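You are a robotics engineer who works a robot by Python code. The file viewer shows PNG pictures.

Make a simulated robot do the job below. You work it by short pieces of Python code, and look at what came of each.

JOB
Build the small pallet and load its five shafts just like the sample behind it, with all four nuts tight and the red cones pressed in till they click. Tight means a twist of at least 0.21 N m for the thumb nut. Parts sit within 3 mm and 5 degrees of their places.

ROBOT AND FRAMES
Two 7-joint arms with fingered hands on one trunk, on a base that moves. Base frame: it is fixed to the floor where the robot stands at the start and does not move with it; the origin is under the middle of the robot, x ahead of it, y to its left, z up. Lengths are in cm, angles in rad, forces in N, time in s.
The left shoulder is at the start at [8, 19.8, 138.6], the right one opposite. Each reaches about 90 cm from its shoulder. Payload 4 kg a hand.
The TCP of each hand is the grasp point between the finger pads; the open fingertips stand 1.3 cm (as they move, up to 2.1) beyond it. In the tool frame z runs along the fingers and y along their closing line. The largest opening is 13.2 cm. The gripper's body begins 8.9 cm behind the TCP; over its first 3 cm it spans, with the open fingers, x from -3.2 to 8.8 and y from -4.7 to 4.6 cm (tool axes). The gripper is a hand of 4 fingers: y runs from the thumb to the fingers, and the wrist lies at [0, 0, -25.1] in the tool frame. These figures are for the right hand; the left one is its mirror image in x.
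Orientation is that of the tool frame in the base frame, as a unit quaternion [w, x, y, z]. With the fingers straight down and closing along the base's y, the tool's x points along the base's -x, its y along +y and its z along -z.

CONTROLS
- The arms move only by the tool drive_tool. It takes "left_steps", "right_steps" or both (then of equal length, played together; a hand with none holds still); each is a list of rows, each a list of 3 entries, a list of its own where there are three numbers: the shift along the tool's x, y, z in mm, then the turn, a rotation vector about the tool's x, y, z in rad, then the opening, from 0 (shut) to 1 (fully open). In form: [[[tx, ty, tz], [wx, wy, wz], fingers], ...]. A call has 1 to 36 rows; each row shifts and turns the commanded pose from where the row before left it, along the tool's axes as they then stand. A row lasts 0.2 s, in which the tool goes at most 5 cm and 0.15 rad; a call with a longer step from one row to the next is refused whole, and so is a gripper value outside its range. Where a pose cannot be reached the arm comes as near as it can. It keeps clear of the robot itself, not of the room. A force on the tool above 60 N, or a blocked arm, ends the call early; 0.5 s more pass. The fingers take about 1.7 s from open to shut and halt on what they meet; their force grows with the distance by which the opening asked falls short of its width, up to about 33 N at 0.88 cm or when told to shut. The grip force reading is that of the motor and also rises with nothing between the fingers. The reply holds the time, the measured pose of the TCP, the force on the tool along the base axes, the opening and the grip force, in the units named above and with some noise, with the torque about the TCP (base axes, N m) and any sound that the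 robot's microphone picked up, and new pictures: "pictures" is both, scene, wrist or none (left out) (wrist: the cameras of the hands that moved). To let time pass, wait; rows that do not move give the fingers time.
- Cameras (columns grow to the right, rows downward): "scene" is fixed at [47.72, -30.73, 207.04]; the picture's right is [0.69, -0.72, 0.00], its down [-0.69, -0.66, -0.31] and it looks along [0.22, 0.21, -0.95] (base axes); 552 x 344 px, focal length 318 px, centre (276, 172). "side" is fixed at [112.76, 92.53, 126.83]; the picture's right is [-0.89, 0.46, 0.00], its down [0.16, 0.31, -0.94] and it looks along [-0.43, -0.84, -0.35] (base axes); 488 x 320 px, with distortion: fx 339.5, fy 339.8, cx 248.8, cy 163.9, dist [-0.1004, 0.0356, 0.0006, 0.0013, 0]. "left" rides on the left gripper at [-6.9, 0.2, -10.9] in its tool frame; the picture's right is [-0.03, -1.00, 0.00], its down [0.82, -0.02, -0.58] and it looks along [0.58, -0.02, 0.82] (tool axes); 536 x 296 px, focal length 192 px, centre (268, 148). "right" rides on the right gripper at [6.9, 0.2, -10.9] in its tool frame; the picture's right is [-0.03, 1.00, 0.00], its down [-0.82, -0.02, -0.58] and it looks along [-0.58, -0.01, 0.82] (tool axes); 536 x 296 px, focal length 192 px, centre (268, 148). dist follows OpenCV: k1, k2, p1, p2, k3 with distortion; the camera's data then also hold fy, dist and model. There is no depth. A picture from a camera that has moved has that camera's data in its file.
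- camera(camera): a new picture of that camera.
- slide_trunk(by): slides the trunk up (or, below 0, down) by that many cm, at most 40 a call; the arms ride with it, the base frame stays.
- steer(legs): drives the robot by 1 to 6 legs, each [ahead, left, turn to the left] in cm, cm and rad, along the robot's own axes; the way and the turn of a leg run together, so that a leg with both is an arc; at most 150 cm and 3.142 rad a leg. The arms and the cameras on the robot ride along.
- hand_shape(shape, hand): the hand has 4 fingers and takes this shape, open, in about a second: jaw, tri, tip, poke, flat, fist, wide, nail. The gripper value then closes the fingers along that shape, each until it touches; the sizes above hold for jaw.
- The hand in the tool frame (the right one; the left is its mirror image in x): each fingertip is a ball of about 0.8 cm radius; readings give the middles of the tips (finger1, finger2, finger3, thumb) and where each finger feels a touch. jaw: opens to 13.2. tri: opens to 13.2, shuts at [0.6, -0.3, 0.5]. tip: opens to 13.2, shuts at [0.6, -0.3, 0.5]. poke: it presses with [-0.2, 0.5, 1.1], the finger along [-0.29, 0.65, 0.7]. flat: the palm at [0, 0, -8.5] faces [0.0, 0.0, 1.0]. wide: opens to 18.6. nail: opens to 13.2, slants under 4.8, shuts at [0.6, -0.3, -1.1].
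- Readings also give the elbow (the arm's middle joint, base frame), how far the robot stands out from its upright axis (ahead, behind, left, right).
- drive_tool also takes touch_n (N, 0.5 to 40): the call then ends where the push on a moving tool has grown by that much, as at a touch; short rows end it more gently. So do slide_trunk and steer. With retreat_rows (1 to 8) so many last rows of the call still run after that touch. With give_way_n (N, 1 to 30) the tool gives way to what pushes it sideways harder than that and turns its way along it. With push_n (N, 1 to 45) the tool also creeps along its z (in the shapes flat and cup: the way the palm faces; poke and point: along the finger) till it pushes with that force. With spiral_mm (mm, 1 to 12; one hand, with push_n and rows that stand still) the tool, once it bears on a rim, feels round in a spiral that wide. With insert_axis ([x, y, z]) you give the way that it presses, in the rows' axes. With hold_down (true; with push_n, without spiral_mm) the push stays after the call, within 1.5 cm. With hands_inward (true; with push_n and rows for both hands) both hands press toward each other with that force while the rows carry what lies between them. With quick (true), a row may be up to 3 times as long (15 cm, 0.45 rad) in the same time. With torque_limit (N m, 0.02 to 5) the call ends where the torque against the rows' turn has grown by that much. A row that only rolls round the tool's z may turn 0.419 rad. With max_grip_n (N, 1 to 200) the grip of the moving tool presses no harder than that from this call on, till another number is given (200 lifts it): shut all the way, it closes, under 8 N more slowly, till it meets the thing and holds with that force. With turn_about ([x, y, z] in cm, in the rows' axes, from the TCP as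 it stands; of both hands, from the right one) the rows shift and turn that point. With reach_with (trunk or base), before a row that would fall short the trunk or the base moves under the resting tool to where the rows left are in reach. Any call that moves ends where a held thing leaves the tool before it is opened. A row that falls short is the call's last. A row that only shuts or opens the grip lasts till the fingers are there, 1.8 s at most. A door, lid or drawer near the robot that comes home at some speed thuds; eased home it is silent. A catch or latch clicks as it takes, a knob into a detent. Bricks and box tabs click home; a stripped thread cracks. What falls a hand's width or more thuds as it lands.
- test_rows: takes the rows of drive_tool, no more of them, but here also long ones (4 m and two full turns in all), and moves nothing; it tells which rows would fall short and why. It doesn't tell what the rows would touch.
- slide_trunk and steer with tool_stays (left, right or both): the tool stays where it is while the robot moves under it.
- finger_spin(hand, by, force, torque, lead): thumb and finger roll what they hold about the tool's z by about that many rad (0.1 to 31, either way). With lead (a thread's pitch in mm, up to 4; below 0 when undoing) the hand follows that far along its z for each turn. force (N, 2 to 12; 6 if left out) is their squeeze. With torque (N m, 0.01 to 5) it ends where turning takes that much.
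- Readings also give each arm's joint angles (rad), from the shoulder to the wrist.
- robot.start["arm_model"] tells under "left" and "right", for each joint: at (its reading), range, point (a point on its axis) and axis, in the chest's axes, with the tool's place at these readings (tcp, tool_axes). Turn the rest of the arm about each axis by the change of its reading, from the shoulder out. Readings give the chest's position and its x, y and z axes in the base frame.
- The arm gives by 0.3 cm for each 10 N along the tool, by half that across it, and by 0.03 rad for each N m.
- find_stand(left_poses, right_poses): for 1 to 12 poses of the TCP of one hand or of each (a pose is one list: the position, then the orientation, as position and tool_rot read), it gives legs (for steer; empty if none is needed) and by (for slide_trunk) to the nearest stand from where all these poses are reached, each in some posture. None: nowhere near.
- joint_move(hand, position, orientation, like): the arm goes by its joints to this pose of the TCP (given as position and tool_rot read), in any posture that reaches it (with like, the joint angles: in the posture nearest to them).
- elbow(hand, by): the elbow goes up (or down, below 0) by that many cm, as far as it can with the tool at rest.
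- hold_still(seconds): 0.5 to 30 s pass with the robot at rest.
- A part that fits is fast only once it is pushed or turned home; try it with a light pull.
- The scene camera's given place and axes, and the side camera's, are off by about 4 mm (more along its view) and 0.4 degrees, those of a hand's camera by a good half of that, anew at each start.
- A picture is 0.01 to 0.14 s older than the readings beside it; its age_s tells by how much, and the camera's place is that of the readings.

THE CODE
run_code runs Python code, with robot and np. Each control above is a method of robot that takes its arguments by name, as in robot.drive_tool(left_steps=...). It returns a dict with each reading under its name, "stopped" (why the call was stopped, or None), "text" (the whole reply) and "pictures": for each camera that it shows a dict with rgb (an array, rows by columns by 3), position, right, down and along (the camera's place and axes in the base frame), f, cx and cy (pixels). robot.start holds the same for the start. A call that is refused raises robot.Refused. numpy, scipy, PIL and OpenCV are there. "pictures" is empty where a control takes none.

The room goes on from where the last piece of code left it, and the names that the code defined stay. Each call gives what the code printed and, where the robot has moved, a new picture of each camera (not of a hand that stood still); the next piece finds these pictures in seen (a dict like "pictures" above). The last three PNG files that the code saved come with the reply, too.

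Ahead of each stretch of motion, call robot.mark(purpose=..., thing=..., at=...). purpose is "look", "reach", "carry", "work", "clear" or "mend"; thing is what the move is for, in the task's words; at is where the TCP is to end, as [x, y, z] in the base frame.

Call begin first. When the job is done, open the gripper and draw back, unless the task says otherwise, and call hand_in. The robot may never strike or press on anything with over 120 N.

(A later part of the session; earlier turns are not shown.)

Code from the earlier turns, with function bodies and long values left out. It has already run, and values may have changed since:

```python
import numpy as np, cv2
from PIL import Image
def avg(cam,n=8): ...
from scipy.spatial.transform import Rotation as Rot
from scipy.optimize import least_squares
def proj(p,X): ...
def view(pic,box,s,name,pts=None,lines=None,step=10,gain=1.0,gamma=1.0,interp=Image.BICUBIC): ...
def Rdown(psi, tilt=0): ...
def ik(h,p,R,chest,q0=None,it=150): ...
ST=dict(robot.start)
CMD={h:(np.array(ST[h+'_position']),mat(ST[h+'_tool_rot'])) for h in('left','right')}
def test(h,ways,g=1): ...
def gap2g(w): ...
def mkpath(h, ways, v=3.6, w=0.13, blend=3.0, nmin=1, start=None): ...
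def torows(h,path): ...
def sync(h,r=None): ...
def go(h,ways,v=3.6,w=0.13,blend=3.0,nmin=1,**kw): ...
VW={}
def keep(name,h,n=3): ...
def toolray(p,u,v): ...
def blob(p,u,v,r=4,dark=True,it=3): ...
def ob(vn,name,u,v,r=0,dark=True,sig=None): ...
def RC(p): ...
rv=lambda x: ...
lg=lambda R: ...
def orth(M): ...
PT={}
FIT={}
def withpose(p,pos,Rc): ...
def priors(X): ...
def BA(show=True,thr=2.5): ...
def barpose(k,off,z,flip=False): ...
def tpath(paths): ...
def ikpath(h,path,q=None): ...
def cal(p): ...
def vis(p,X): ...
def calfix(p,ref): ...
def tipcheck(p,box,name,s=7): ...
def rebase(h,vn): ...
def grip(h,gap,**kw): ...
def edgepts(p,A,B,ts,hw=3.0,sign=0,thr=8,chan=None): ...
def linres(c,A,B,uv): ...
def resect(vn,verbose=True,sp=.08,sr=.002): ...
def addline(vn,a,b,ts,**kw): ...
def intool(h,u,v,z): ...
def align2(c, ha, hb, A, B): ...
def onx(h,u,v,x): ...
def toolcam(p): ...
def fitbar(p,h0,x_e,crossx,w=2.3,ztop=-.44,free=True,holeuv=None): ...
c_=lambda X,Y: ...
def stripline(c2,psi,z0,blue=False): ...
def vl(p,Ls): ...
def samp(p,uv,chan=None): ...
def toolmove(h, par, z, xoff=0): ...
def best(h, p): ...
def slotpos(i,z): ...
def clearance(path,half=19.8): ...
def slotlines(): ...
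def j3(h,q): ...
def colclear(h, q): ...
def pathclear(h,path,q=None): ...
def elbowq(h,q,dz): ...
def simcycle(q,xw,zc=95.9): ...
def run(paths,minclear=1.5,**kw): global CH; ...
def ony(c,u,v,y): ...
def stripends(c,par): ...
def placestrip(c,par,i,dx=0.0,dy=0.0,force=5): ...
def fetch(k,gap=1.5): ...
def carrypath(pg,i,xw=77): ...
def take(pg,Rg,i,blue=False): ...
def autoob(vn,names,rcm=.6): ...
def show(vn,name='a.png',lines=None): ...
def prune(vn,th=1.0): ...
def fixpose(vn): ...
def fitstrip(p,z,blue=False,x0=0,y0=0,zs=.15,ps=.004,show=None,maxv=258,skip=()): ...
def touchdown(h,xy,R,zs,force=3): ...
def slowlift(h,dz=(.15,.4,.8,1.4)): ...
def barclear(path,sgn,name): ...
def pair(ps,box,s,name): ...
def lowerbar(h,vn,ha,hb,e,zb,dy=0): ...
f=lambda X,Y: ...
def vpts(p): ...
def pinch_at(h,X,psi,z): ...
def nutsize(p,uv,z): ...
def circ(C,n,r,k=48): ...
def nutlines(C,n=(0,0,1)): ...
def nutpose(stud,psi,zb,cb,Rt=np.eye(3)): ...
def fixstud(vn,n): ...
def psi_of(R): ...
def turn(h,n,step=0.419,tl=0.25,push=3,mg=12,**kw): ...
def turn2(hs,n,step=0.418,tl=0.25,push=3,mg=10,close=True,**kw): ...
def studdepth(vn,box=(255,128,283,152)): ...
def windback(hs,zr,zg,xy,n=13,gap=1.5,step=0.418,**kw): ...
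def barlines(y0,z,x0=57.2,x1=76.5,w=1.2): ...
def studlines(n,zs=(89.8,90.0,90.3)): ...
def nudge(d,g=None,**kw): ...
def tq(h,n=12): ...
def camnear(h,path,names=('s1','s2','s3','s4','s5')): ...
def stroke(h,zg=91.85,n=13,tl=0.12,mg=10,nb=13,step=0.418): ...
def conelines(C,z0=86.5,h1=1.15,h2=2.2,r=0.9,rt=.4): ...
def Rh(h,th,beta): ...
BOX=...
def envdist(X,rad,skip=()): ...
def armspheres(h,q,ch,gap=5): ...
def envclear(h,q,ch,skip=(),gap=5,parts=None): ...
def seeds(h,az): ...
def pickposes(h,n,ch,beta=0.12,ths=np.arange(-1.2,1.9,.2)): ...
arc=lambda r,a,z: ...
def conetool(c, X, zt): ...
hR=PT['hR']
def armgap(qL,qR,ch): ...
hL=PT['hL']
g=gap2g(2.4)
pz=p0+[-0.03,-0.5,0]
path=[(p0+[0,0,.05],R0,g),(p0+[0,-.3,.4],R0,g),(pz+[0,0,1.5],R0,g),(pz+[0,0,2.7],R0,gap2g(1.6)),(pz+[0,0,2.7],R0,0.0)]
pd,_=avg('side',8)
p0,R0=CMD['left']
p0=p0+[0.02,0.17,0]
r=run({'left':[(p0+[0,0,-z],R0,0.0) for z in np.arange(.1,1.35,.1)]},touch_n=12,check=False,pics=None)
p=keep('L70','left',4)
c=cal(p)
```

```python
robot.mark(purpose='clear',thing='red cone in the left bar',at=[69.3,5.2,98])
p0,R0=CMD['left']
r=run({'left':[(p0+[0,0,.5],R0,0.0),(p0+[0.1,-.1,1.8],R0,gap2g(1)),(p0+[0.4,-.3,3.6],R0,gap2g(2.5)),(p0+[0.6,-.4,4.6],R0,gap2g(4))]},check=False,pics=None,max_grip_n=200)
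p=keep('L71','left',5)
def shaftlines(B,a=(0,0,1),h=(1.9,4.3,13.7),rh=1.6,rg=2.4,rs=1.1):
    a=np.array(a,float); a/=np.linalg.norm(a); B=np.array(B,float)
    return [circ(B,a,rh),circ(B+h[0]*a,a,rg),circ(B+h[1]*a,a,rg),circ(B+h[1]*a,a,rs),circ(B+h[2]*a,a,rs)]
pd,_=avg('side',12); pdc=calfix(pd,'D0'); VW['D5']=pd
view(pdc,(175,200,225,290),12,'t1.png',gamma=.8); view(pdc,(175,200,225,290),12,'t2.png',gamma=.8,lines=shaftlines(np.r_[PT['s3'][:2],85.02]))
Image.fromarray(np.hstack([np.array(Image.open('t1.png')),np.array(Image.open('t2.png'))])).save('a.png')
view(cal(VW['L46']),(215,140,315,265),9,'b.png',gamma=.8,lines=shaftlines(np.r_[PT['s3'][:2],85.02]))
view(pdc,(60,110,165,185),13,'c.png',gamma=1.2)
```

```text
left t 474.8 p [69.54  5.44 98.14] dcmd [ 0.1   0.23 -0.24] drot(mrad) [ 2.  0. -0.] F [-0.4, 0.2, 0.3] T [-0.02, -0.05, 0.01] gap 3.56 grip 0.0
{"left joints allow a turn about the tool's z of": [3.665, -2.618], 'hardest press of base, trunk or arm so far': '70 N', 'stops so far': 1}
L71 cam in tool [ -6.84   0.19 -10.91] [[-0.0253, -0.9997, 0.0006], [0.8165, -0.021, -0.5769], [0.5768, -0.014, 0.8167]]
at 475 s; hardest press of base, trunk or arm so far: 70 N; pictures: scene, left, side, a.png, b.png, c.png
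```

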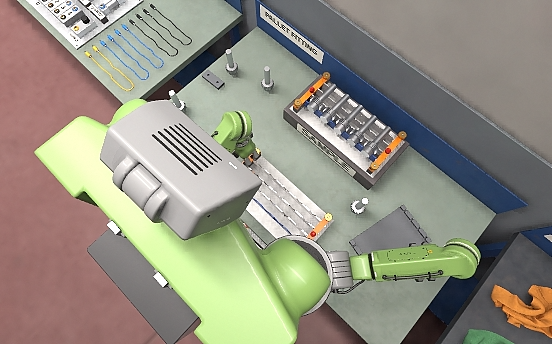

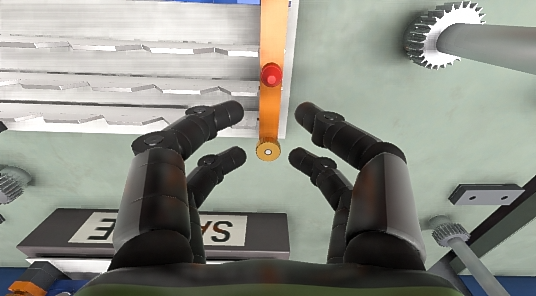

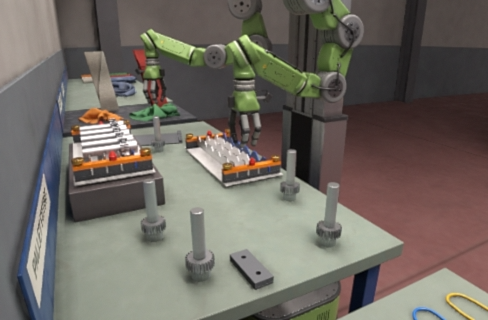

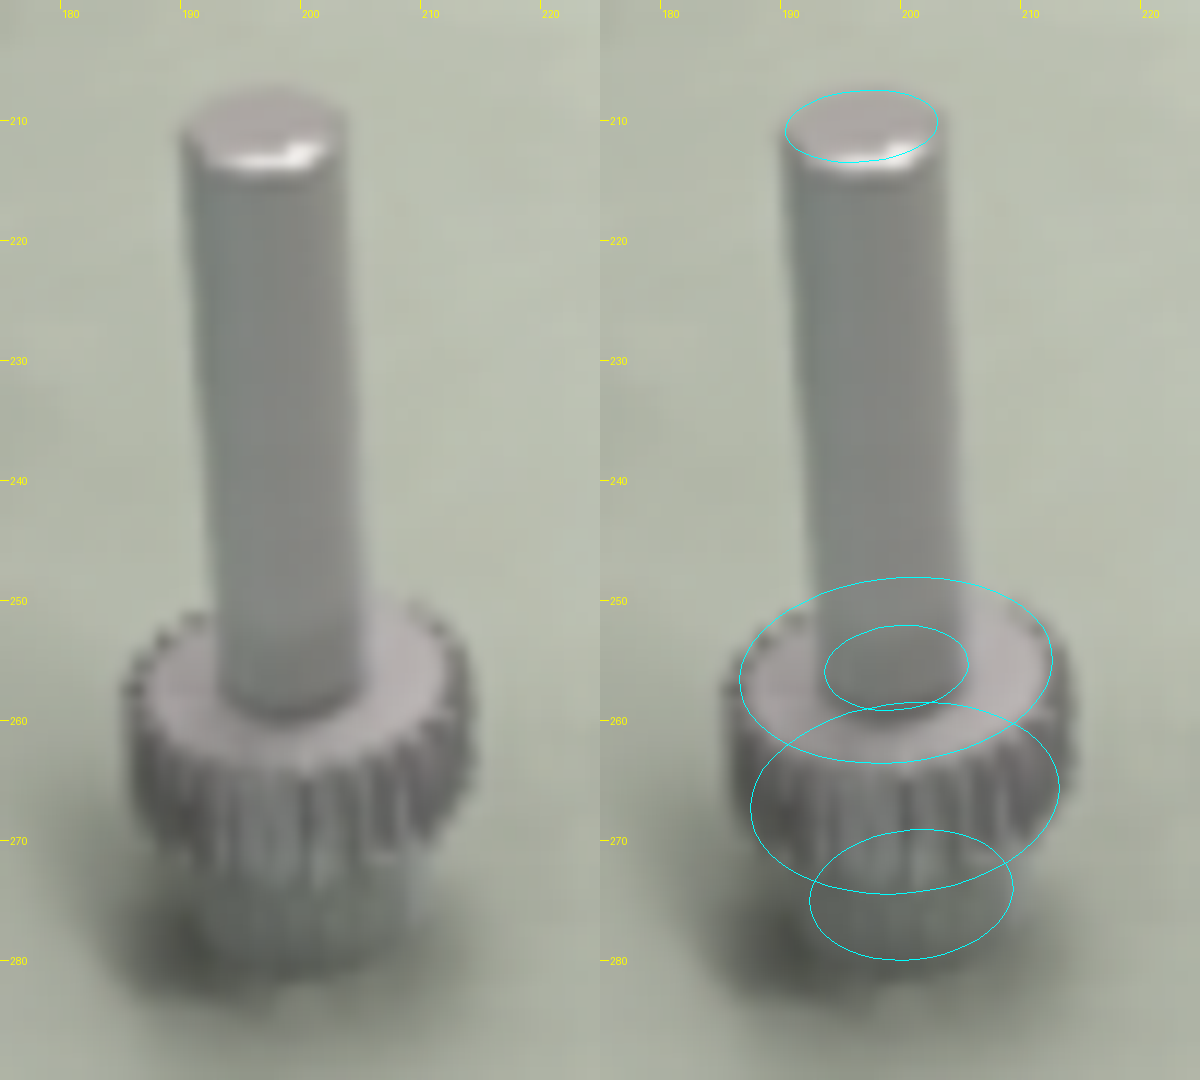

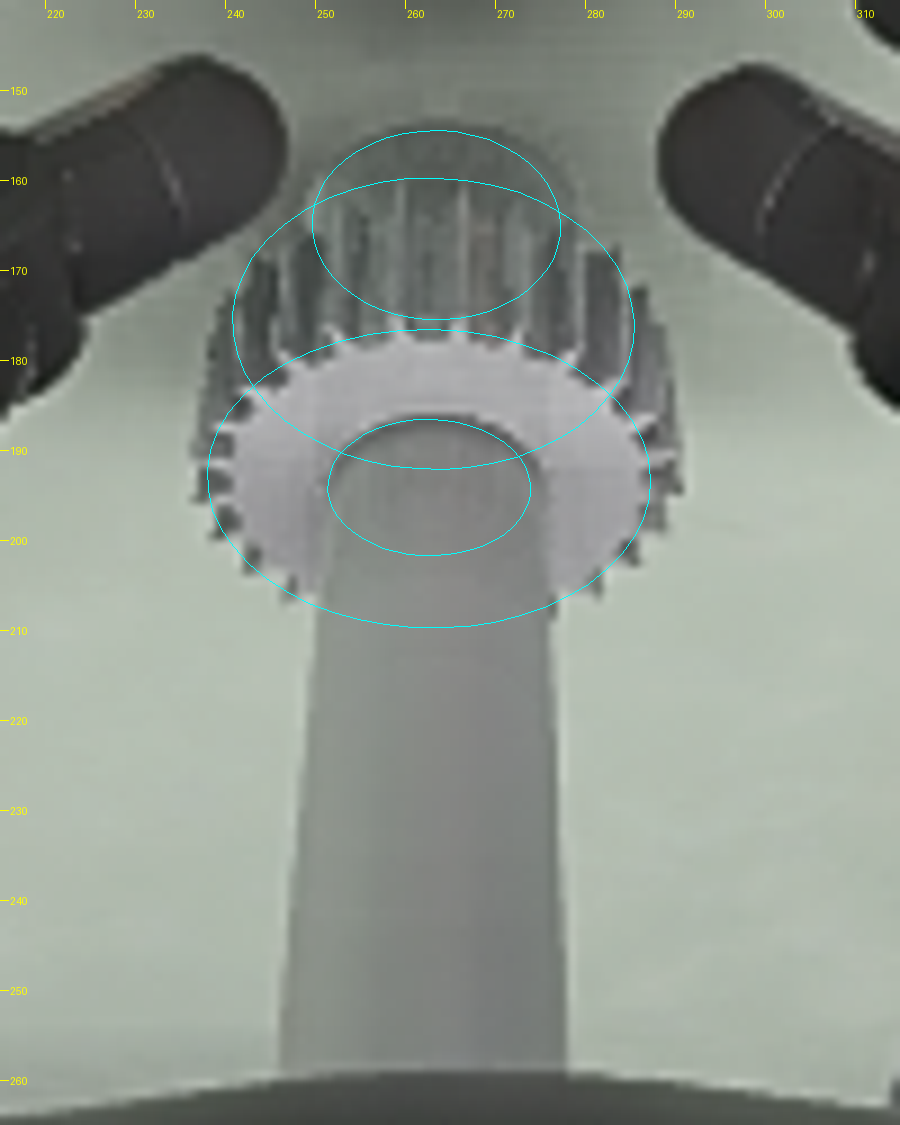

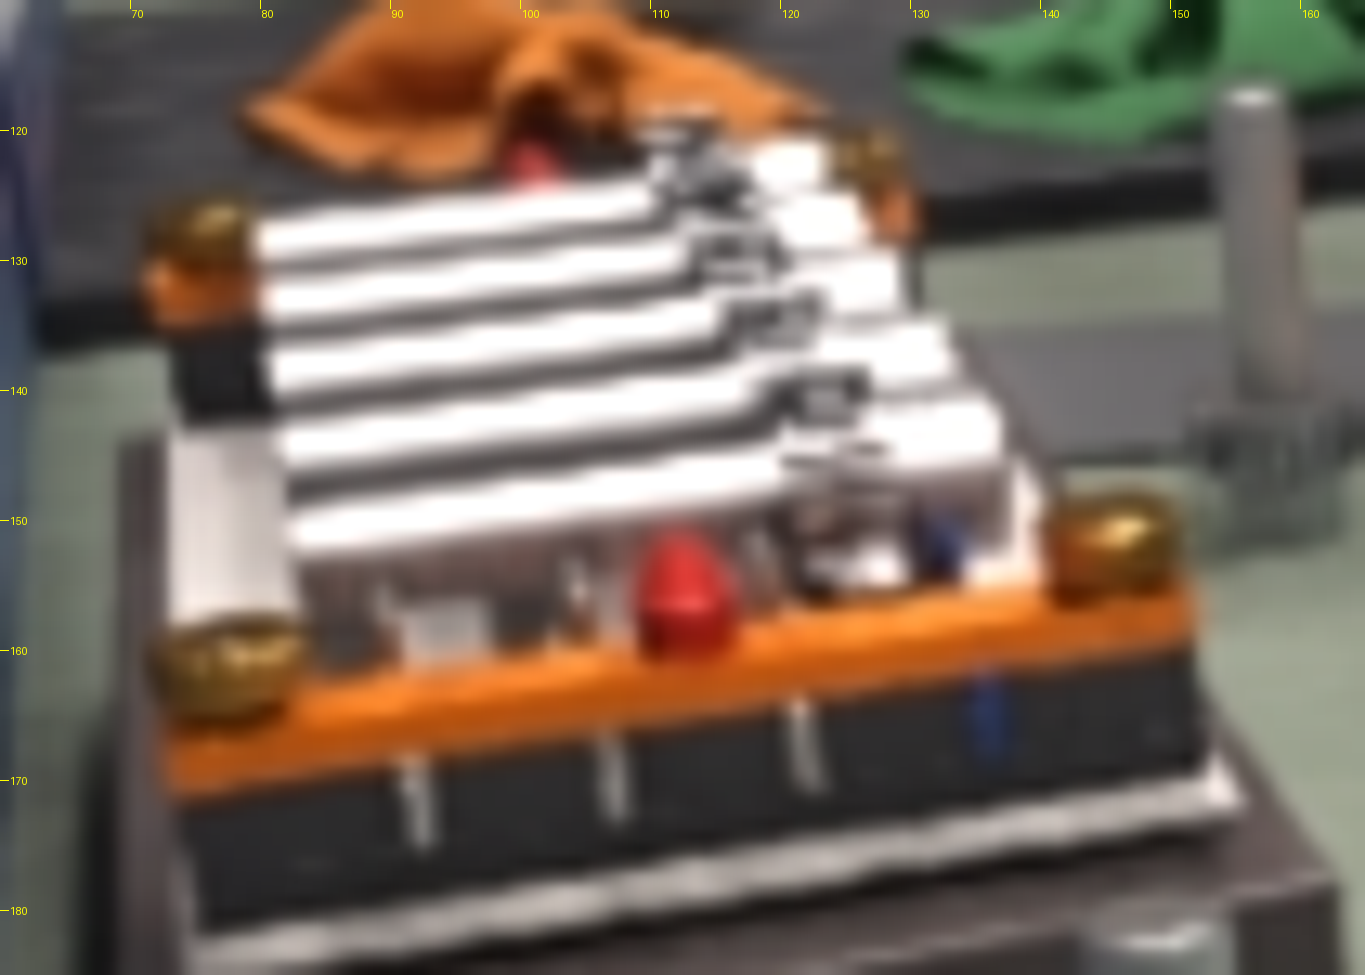

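```python
S0=FIT['S0']; view(S0,(275,65,415,190),10,'b.png',gamma=1.0)
base={'nBL':np.r_[PT['tBL'][:2],91.55],'nFL':np.r_[PT['tFL'][:2],91.55],'nBR':np.r_[PT['tBR'][:2],91.55],'nFR':np.r_[PT['tFR'][:2],91.55],'cL':np.r_[hL[:2],92.25],'cR':np.r_[hR[:2],92.25]}
cen=np.array([66.87,-12.88,0])
def samp(x,X): return Rot.from_euler('z',x[3]).apply(np.array(X,float)-cen)+cen+x[:3]
od={'nBL':(77.3,160.2),'nFL':(145.6,150.2),'cL':(112.4,151.3),'nBR':(75.6,127.3),'cR':(101,121.8)}
def dblob(p,u,v,r): return blob(p,u,v,r,dark=False)
x=np.array([39.8,0,7.8,0])
for n in base: print(n,proj(S0,samp(x,base[n])).round(1),proj(pdc,samp(x,base[n])).round(1))
```

```text
nBL [325.8  75.7] [ 78.6 160.2]
nFL [297.4 102.8] [146.1 150.5]
nBR [402.1 135.4] [ 76.3 127.2]
nFR [374.2 166.2] [126.  121.6]
cL [312.   88.1] [113.  152.6]
cR [389.  149.9] [101.4 122.3]
at 475 s; hardest press of base, trunk or arm so far: 70 N; pictures: b.png
```

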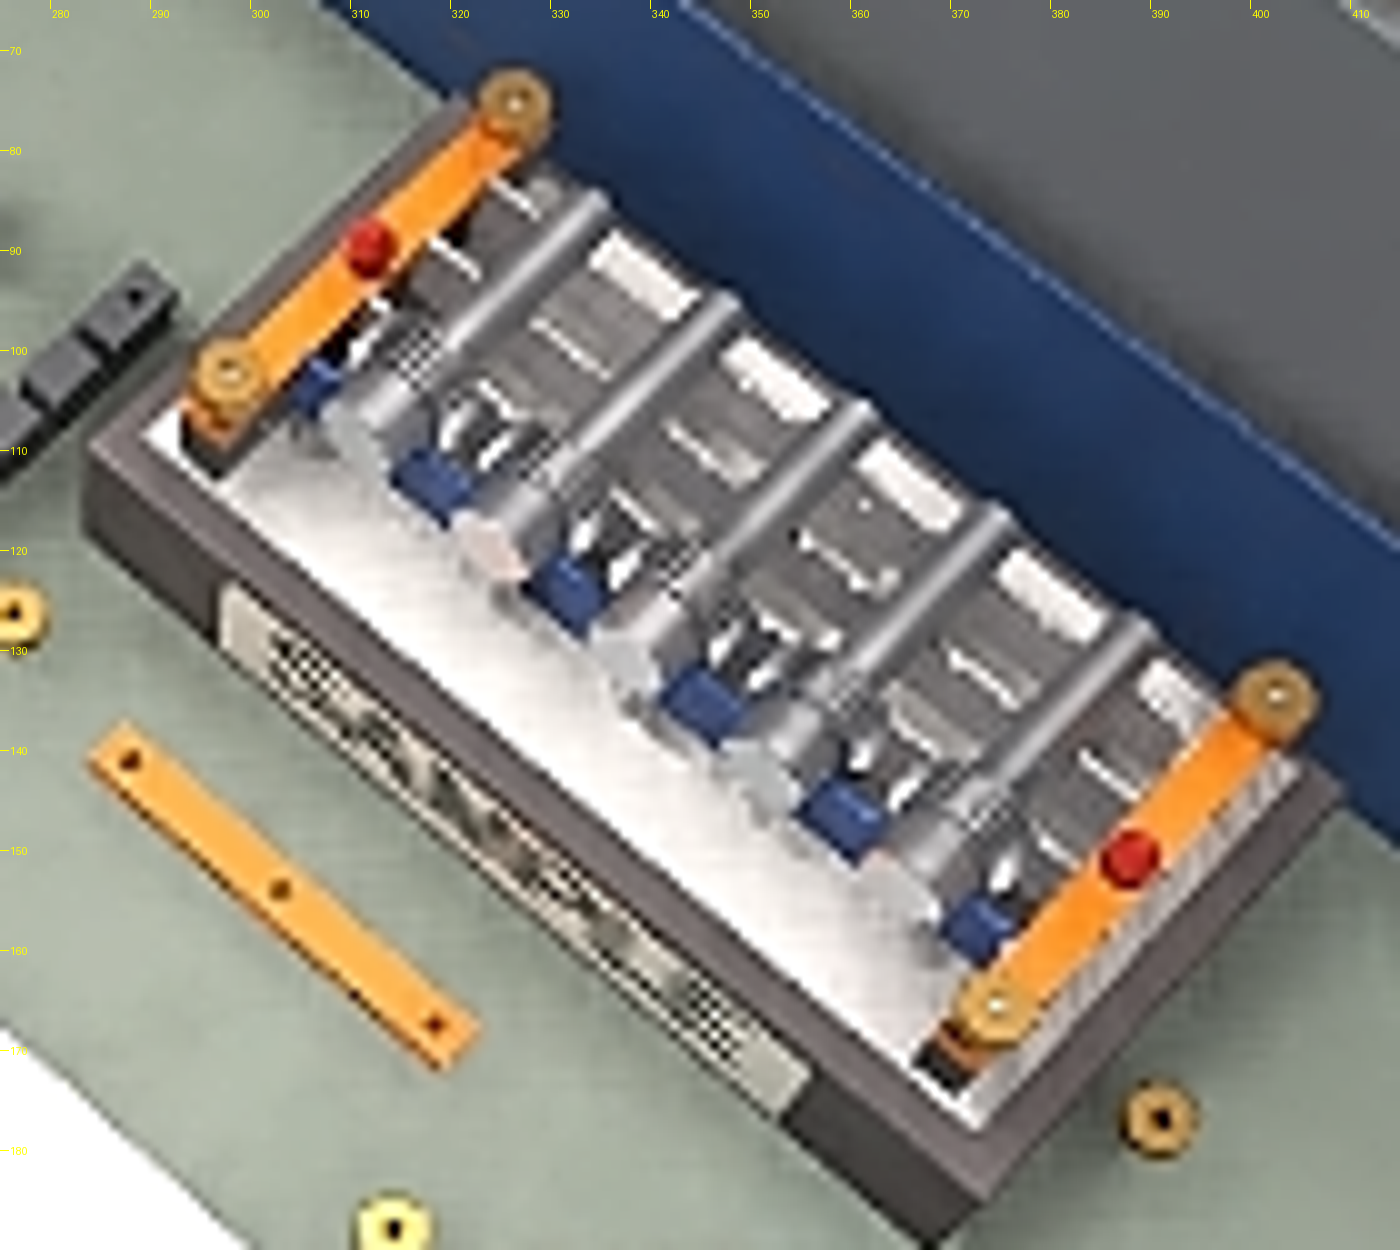

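```python
os_={'nBL':(326.5,75.4),'nFL':(297.8,102.3),'nBR':(402.6,134.6),'nFR':(374.6,165.6)}
def fun(x):
    r=[]
    for n,uv in os_.items(): r+=list((proj(S0,samp(x,base[n]))-uv)/.2)
    for n,uv in od.items():
        if n[0]=='n': r+=list((proj(pdc,samp(x,base[n]))-uv)/np.array([.35,.6]))
        else: r+=[(proj(pdc,samp(x,base[n]))[0]-uv[0])/.25]
    return np.array(r)
s=least_squares(fun,x); xs=s.x; print(xs,np.round(s.fun,1))
YK={k:-12.89+6.55*k for k in range(-2,3)}
def shaftlines(B,a=(0,0,1),h=(2.3,4.35,13.7),rh=1.75,rg=2.62,rs=1.19):
    a=np.array(a,float); a/=np.linalg.norm(a); B=np.array(B,float)
    return [circ(B,a,rh),circ(B+h[0]*a,a,rg),circ(B+h[1]*a,a,rg),circ(B+h[1]*a,a,rs),circ(B+h[2]*a,a,rs)]
# ends seen by the side camera: white highlight runs along the top of each shaft
for k,ue,ve,uh,vh in [(2,82.2,151.3,137.2,143.0),(1,81.3,144.6,133.0,136.5),(0,80.7,138.6,129.3,131.3),(-1,80.1,133.2,126.4,126.5),(-2,79.6,128.2,123.7,122.5)]:
    y=samp(xs,(66.87,YK[k],0))[1]
    A=ony(pdc,ue,ve,y+.3)-xs[:3]; B=ony(pdc,uh,vh,y+.45)-xs[:3]; print(k,A.round(2),B.round(2),'mid',round((A[0]+B[0])/2,2),'len',round(A[0]-B[0],2))
L=[]
for k in YK: L+=[samp(xs,l) for l in shaftlines((59.9,YK[k],91.65),(1,0,0))]
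view(S0,(295,75,400,165),13,'a.png',lines=L); view(pdc,(70,112,155,170),16,'b.png',lines=L[-5:]+L[:5],gamma=1.2)
```

```text
[40.01 -0.01  7.91  0.  ] [-1.7 -0.9 -0.2  0.1 -0.3  1.4  0.3  0.7  1.  -0.5 -1.   0.  -1.1 -0.1 -0.6 -1.1]
2 [73.89  0.51 92.05] [59.74  0.66 92.33] mid 66.82 len 14.15
1 [73.92 -6.04 92.07] [59.8  -5.89 92.53] mid 66.86 len 14.11
0 [ 73.89 -12.59  92.1 ] [ 59.87 -12.44  92.55] mid 66.88 len 14.02
-1 [ 73.89 -19.14  92.15] [ 59.81 -18.99  92.59] mid 66.85 len 14.08
-2 [ 73.87 -25.69  92.25] [ 59.79 -25.54  92.53] mid 66.83 len 14.08
at 475 s; hardest press of base, trunk or arm so far: 70 N; pictures: a.png, b.png
```

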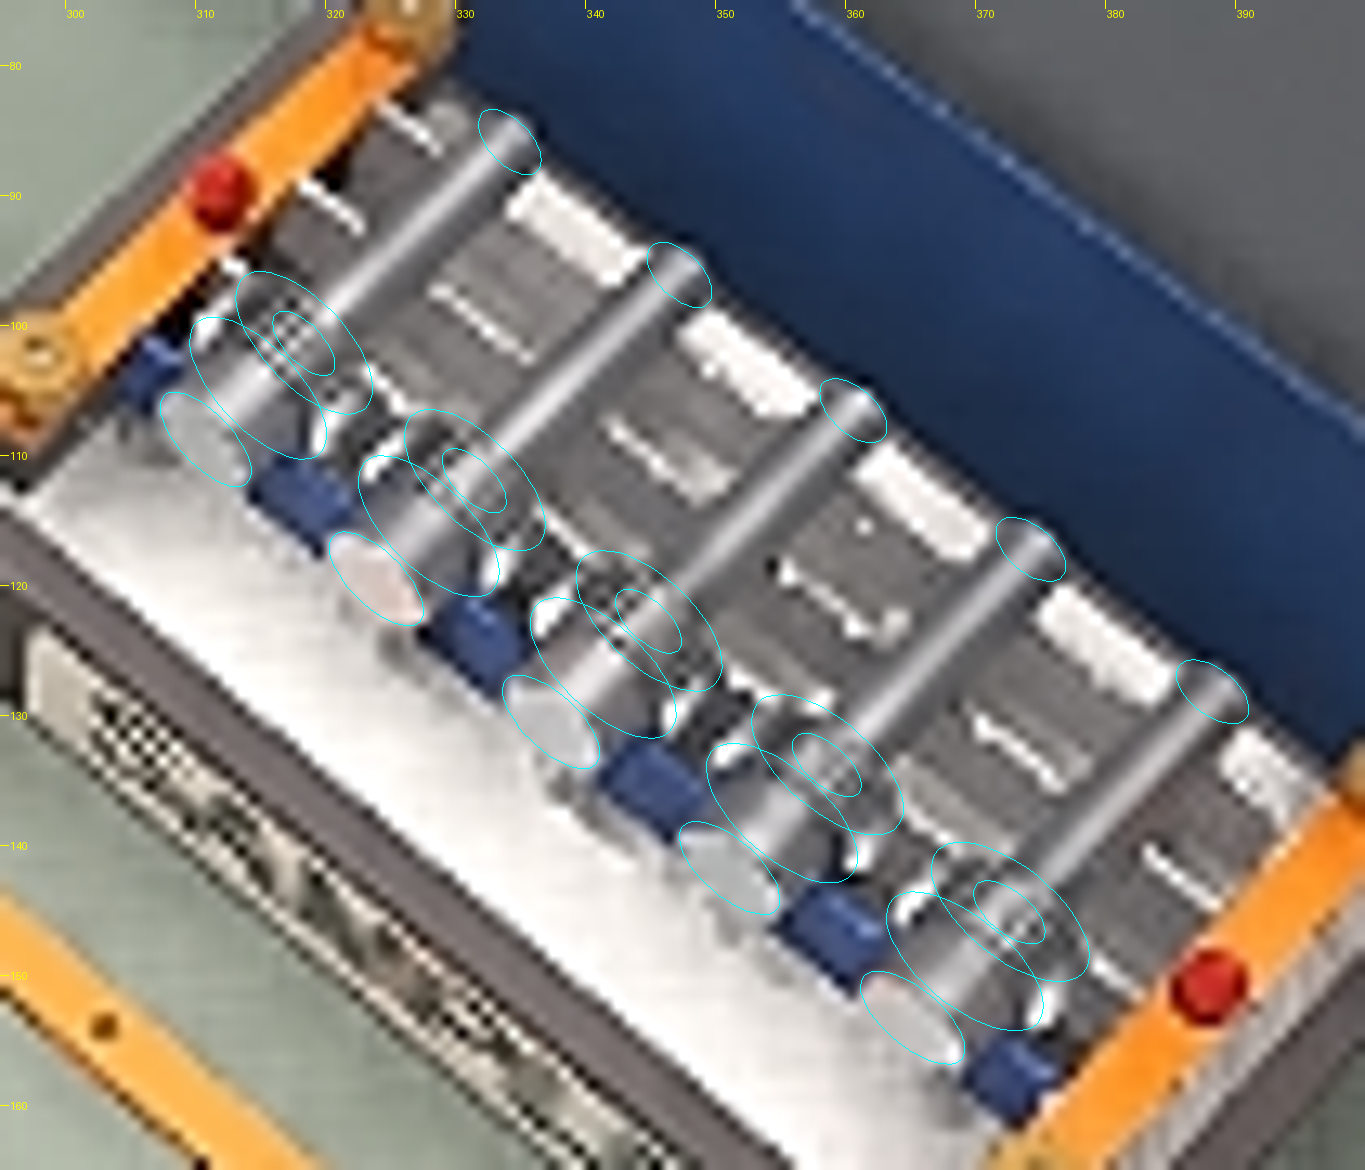

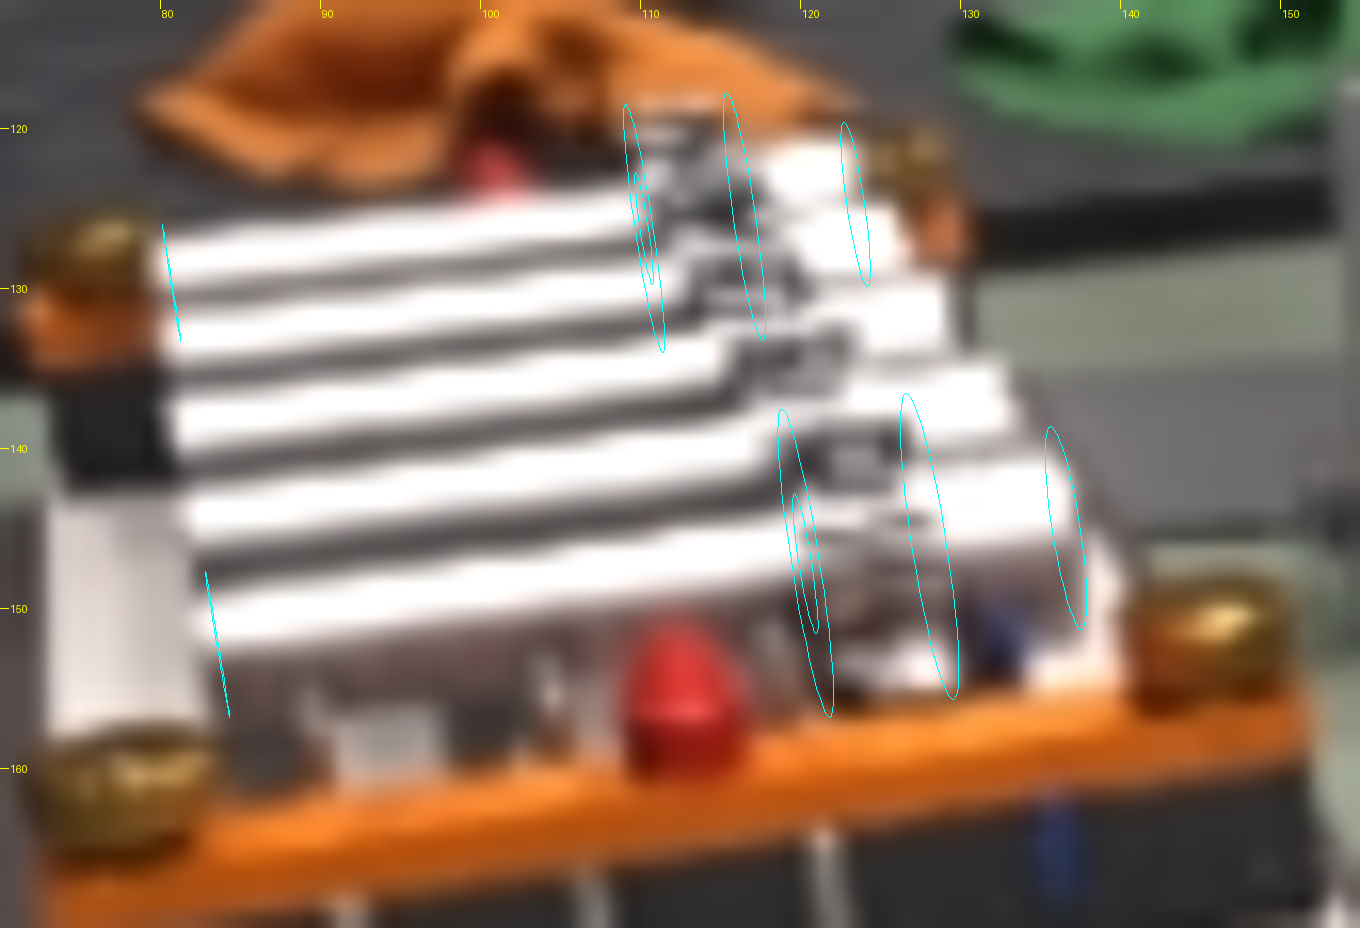

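```python
CH=np.array(ST['chest position']); print(CH); sync('right'); sync('left')
BOX['pallet']=((56.9,-33.9,85),(73,8.15,91.0)); BOX['barR']=((56.9,-32.9,85),(76.7,-30,92.25)); BOX['barL']=((56.9,4.3,85),(76.7,7.1,92.25))
ZG=93.68
def graspp(h,n,th,beta,back=0.,depth=0.3):
    R=Rh(h,th,beta); return np.r_[PT[n][:2],ZG]-R[:,2]*(0.5-depth+back),R
def check(h,path,skip=(),gap=None,other=True,q=None):
    o=ikpath(h,path,q); qo=np.array(ST[('left' if h=='right' else 'right')+'_joint angles'])
    for i,((q,e,_),(P,R,g)) in enumerate(zip(o,path)):
        ec=envclear(h,q,CH,skip,gap=gap or max(2.2,g*13.2))
        print(i,P.round(1),q.round(2),'e%.3f'%e,'col %.1f'%colclear(h,q),'env %.1f %s %s'%ec,'arms',armgap(*((q,qo) if h=='left' else (qo,q)),CH) if other else '')
    print(tpath({h:path})); return o
th,be=-1.15,0.12
Pp,Rp=graspp('right','s5',th,be,back=5.5)
ways=[((89,-46,103),Rdown(2.15),gap2g(4)),((87.5,-33,103.3),Rh('right',-1.1,1.25),gap2g(5)),((84,-29.5,99.5),Rh('right',th,.6),gap2g(6)),(Pp,Rp,gap2g(6))]
path=mkpath('right',ways,v=4,w=0.135,blend=2.5); o=check('right',path)
```

```text
[ 41.53 -13.69 139.68]
0 [ 81.5 -60.  101.6] [ 0.69 -0.31  1.46  0.76  2.19  2.45 -2.43] e0.000 col 5.7 env 12.3 rack finger arms 35.9
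1 [ 83.2 -56.8 101.9] [ 0.6  -0.33  1.46  0.79  2.16  2.49 -2.32] e0.000 col 5.7 env 12.6 rack finger arms 34.8
2 [ 85.1 -53.4 102.3] [ 0.51 -0.34  1.46  0.82  2.14  2.52 -2.2 ] e0.000 col 5.8 env 11.4 s5 finger arms 33.8
3 [ 86.8 -50.  102.6] [ 0.42 -0.32  1.44  0.84  2.11  2.55 -2.09] e0.000 col 6.2 env 8.9 s5 finger arms 32.8
4 [ 88.4 -46.7 102.9] [ 0.32 -0.31  1.42  0.86  2.09  2.58 -1.96] e0.000 col 6.4 env 6.6 s5 finger arms 31.8
5 [ 88.6 -42.9 103.1] [ 0.2  -0.39  1.41  0.98  2.05  2.56 -1.81] e0.000 col 5.0 env 4.5 s5 finger arms 30.5
6 [ 88.2 -39.  103.2] [ 0.05 -0.47  1.39  1.11  1.98  2.53 -1.64] e0.000 col 3.1 env 3.2 s5 finger arms 29.0
7 [ 87.8 -35.2 103.2] [-0.12 -0.52  1.37  1.19  1.88  2.51 -1.48] e0.000 col 3.8 env 3.1 s5 finger arms 26.0
8 [ 87.2 -32.8 103. ] [-0.26 -0.54  1.34  1.23  1.78  2.48 -1.34] e0.000 col 5.6 env 3.7 s5 finger arms 21.6
9 [ 86.5 -32.  102.2] [-0.37 -0.57  1.28  1.26  1.68  2.43 -1.21] e0.000 col 7.1 env 3.5 s5 finger arms 17.5
10 [ 85.8 -31.3 101.4] [-0.48 -0.58  1.23  1.26  1.56  2.39 -1.09] e0.000 col 8.4 env 3.6 s5 finger arms 13.8
11 [ 85.1 -30.6 100.7] [-0.58 -0.57  1.19  1.22  1.44  2.38 -0.99] e0.000 col 9.5 env 4.1 s5 finger arms 10.9
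12 [ 84.4 -29.9  99.9] [-0.67 -0.55  1.15  1.15  1.32  2.4  -0.91] e0.000 col 10.3 env 4.8 s5 finger arms 8.8
13 [ 84.  -29.8  98.9] [-0.73 -0.51  1.09  1.07  1.21  2.4  -0.82] e0.000 col 10.8 env 5.0 barR finger arms 5.8
14 [ 84.  -30.4  97.5] [-0.76 -0.46  1.01  0.99  1.12  2.38 -0.73] e0.000 col 11.0 env 3.6 barR finger arms 4.5
15 [ 84.  -31.   96.1] [-0.78 -0.39  0.92  0.89  1.03  2.37 -0.63] e0.000 col 11.1 env 2.3 barR finger arms 2.8
16 [ 84.  -31.6  94.8] [-0.79 -0.31  0.82  0.78  0.94  2.38 -0.55] e0.000 col 11.2 env 0.5 barR finger arms 3.3
17 [ 84.  -31.8  94.4] [-0.79 -0.27  0.78  0.74  0.91  2.39 -0.52] e0.000 col 11.2 env -0.2 barR finger arms 3.7
every row is in reach
at 475 s; hardest press of base, trunk or arm so far: 70 N; pictures: scene, side
```

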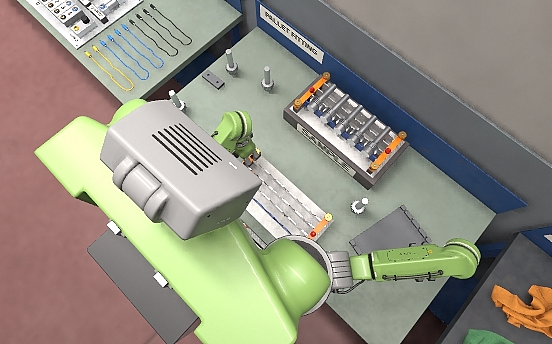

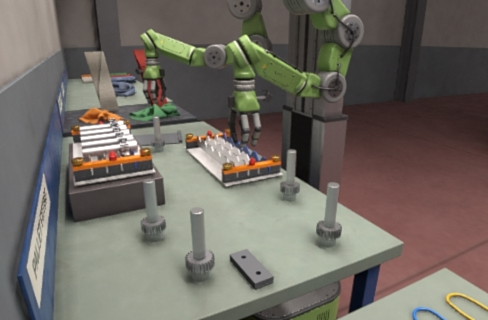

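```python
BOX['barR']=((56.9,-32.9,85),(76.7,-30,91.65)); BOX['barL']=((56.9,4.3,85),(76.7,7.1,91.65))
BOX['coneR']=((65.9,-32.4,85),(67.8,-30.5,92.3)); BOX['coneL']=((65.9,4.7,85),(67.9,6.7,92.3))
th,be=-1.3,0.10
Pp,Rp=graspp('right','s5',th,be,back=4.5)
ways=[((89,-46,103),Rdown(2.1),gap2g(4)),((88,-33,103.3),Rh('right',-1.2,1.25),gap2g(4.5)),((85.5,-30.5,99.5),Rh('right',th,.6),gap2g(5.2)),(Pp,Rp,gap2g(5.2))]
path=mkpath('right',ways,v=4,w=0.135,blend=2.5); o=check('right',path)
Pg,Rg=graspp('right','s5',th,be); q,e,_=ik('right',Pg,Rg,CH,o[-1][0]); print(q,envclear('right',q,CH,('s5',),5.2))
```

```text
0 [ 81.6 -59.9 101.6] [ 0.69 -0.31  1.46  0.76  2.19  2.45 -2.43] e0.000 col 5.7 env 12.3 rack finger arms 35.8
1 [ 83.3 -56.7 101.9] [ 0.6  -0.33  1.46  0.8   2.16  2.49 -2.31] e0.000 col 5.7 env 12.6 rack finger arms 34.8
2 [ 85.1 -53.3 102.3] [ 0.51 -0.34  1.45  0.83  2.13  2.53 -2.18] e0.000 col 5.9 env 11.4 s5 finger arms 33.8
3 [ 86.9 -49.9 102.6] [ 0.41 -0.32  1.43  0.84  2.11  2.56 -2.05] e0.000 col 6.3 env 8.8 s5 finger arms 32.8
4 [ 88.5 -46.5 102.9] [ 0.32 -0.31  1.41  0.87  2.08  2.59 -1.91] e0.000 col 6.5 env 6.6 s5 finger arms 31.8
5 [ 88.7 -42.7 103.1] [ 0.19 -0.38  1.4   0.99  2.03  2.57 -1.75] e0.000 col 5.1 env 4.6 s5 finger arms 30.4
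6 [ 88.4 -38.8 103.2] [ 0.03 -0.45  1.38  1.1   1.95  2.55 -1.57] e0.000 col 3.5 env 3.0 s5 finger arms 28.9
7 [ 88.1 -35.  103.2] [-0.13 -0.47  1.36  1.15  1.83  2.55 -1.4 ] e0.000 col 4.2 env 3.2 s5 finger arms 25.6
8 [ 87.7 -32.8 102.9] [-0.27 -0.48  1.33  1.16  1.72  2.53 -1.27] e0.000 col 5.7 env 3.7 s5 finger arms 21.6
9 [ 87.2 -32.2 102.1] [-0.37 -0.49  1.29  1.16  1.61  2.49 -1.16] e0.000 col 7.1 env 3.3 s5 finger arms 17.9
10 [ 86.7 -31.7 101.4] [-0.46 -0.48  1.24  1.13  1.49  2.47 -1.06] e0.000 col 8.2 env 3.3 s5 finger arms 14.6
11 [ 86.2 -31.2 100.6] [-0.54 -0.46  1.2   1.07  1.37  2.47 -0.97] e0.000 col 9.1 env 3.4 s5 finger arms 12.0
12 [ 85.7 -30.8  99.8] [-0.61 -0.42  1.16  0.98  1.24  2.49 -0.89] e0.000 col 9.8 env 3.8 s5 finger arms 10.3
13 [ 85.4 -30.8  98.8] [-0.66 -0.37  1.09  0.89  1.14  2.5  -0.82] e0.000 col 10.2 env 3.8 s5 finger arms 7.8
14 [ 85.3 -31.3  97.4] [-0.69 -0.31  1.    0.81  1.06  2.48 -0.73] e0.000 col 10.4 env 3.5 s5 finger arms 6.2
15 [ 85.2 -31.8  96. ] [-0.71 -0.23  0.9   0.7   0.97  2.49 -0.64] e0.000 col 10.6 env 3.4 barR finger arms 4.7
16 [ 85.1 -32.3  94.6] [-0.71 -0.13  0.78  0.58  0.89  2.5  -0.56] e0.000 col 10.6 env 1.8 barR finger arms 5.1
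17 [ 85.  -32.5  94.1] [-0.71 -0.09  0.73  0.54  0.86  2.51 -0.53] e0.000 col 10.7 env 1.3 barR finger arms 5.3
every row is in reach
[-0.6  -0.15  0.71  0.63  0.93  2.33 -0.44] (np.float64(2.4), 'barR', 'finger')
at 475 s; hardest press of base, trunk or arm so far: 70 N; pictures: scene, side
```

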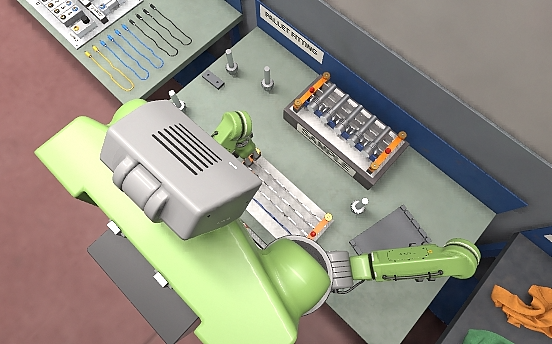

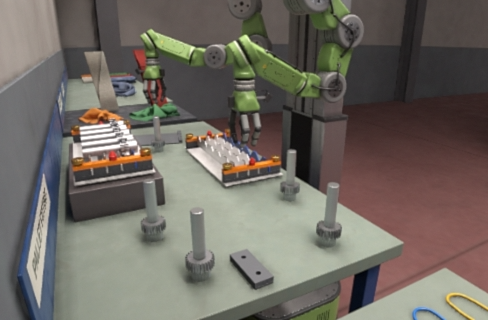

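```python
robot.mark(purpose='reach',thing='shaft beside the sample',at=list(np.round(Pg,1)))
r=run({'right':path},pics=None,max_grip_n=200); print(r['right_joint angles'],r['right_fingertips'])
p=keep('R51','right',5); c=cal(p)
view(c,(0,0,536,296),2.7,'a.png',step=20,lines=shaftlines(np.r_[PT['s5'][:2],85.02]))
view(c,(208,20,328,270),5,'b.png',gamma=0.7,lines=shaftlines(np.r_[PT['s5'][:2],85.02]))
```

```text
right t 479.5 p [ 84.88 -32.46  93.96] dcmd [-0.16  0.03 -0.19] drot(mrad) [-2. -3.  3.] F [0.3, 0.4, 0.1] T [0.01, 0.02, 0.02] gap 5.11 grip 0.0
{"right joints allow a turn about the tool's z of": [3.665, -2.618], 'hardest press of base, trunk or arm so far': '70 N', 'stops so far': 1}
[-0.716, -0.115, 0.724, 0.588, 0.84, 2.52, -0.55] [[1.84, 3.46, 0.55], [-1.78, 3.37, 0.4], [-1.83, -3.45, 0.49], [1.85, -3.39, 0.54]]
R51 cam in tool [  7.02   0.26 -10.87] [[-0.0264, 0.9996, 0.0024], [-0.814, -0.0202, -0.5805], [-0.5802, -0.0173, 0.8143]]
at 479 s; hardest press of base, trunk or arm so far: 70 N; pictures: scene, right, left, side, a.png, b.png
```

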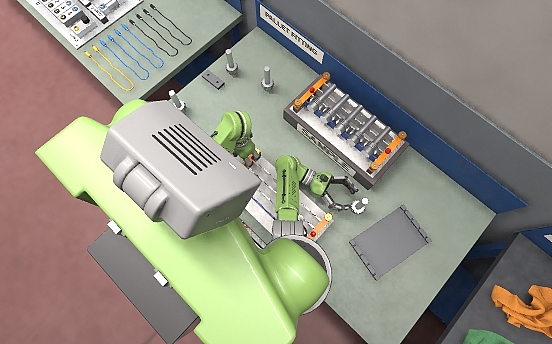

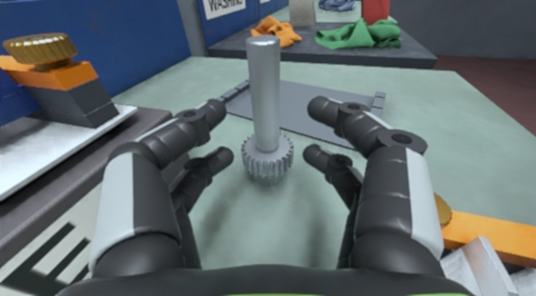

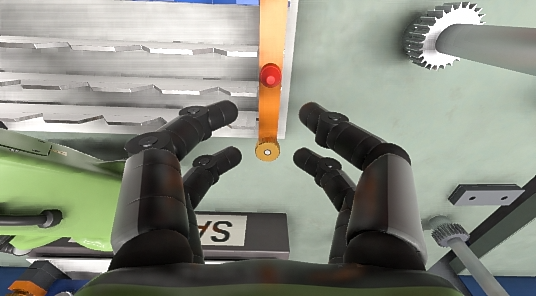

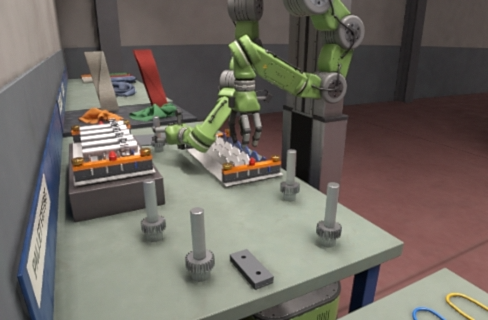

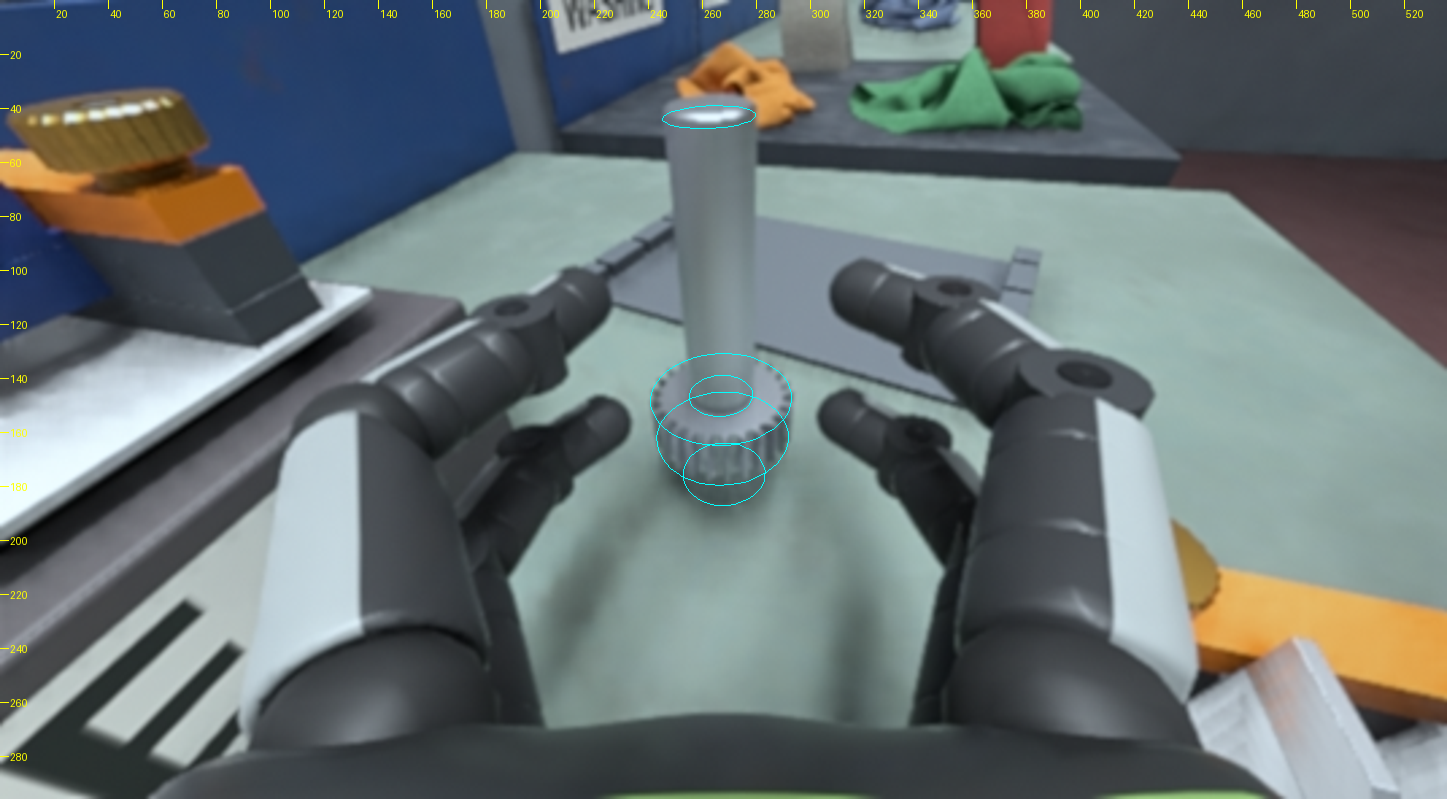

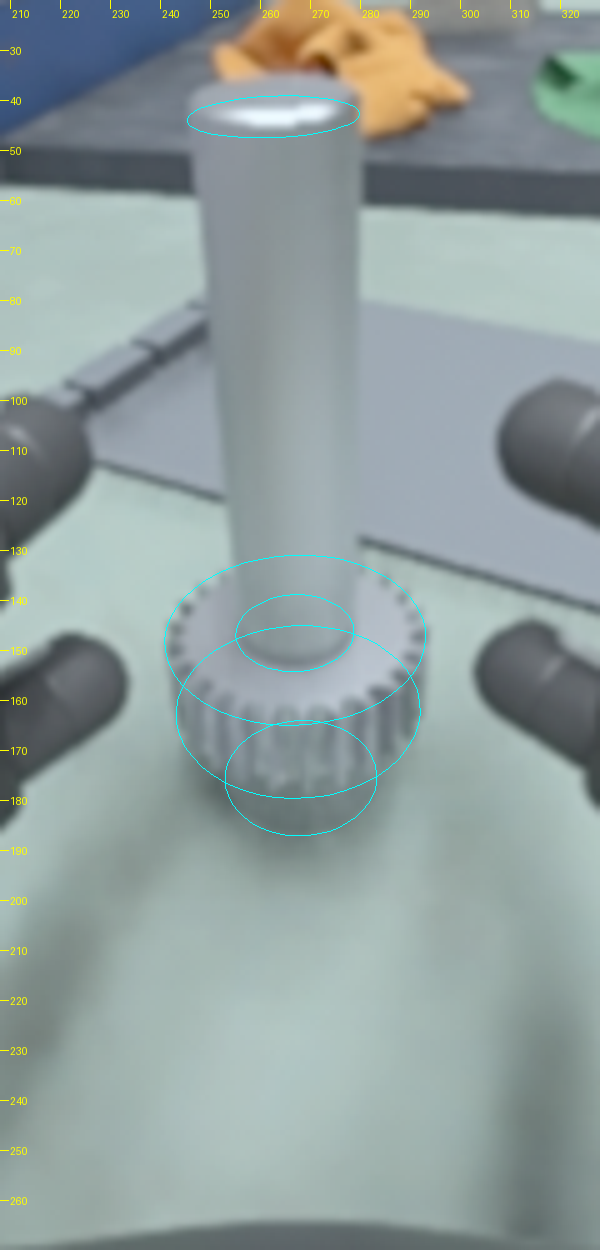

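```python
import inspect
from PIL import Image
for c in ['scene','side','right']:
    p=robot.camera(camera=c)['pictures'][c]
    im=Image.fromarray(p['rgb']); im=im.resize((im.width*2,im.height*2),Image.LANCZOS); im.save(f'{c}_now.png')
```

```text
at 479 s; hardest press of base, trunk or arm so far: 70 N; pictures: scene_now.png, side_now.png, right_now.png
```

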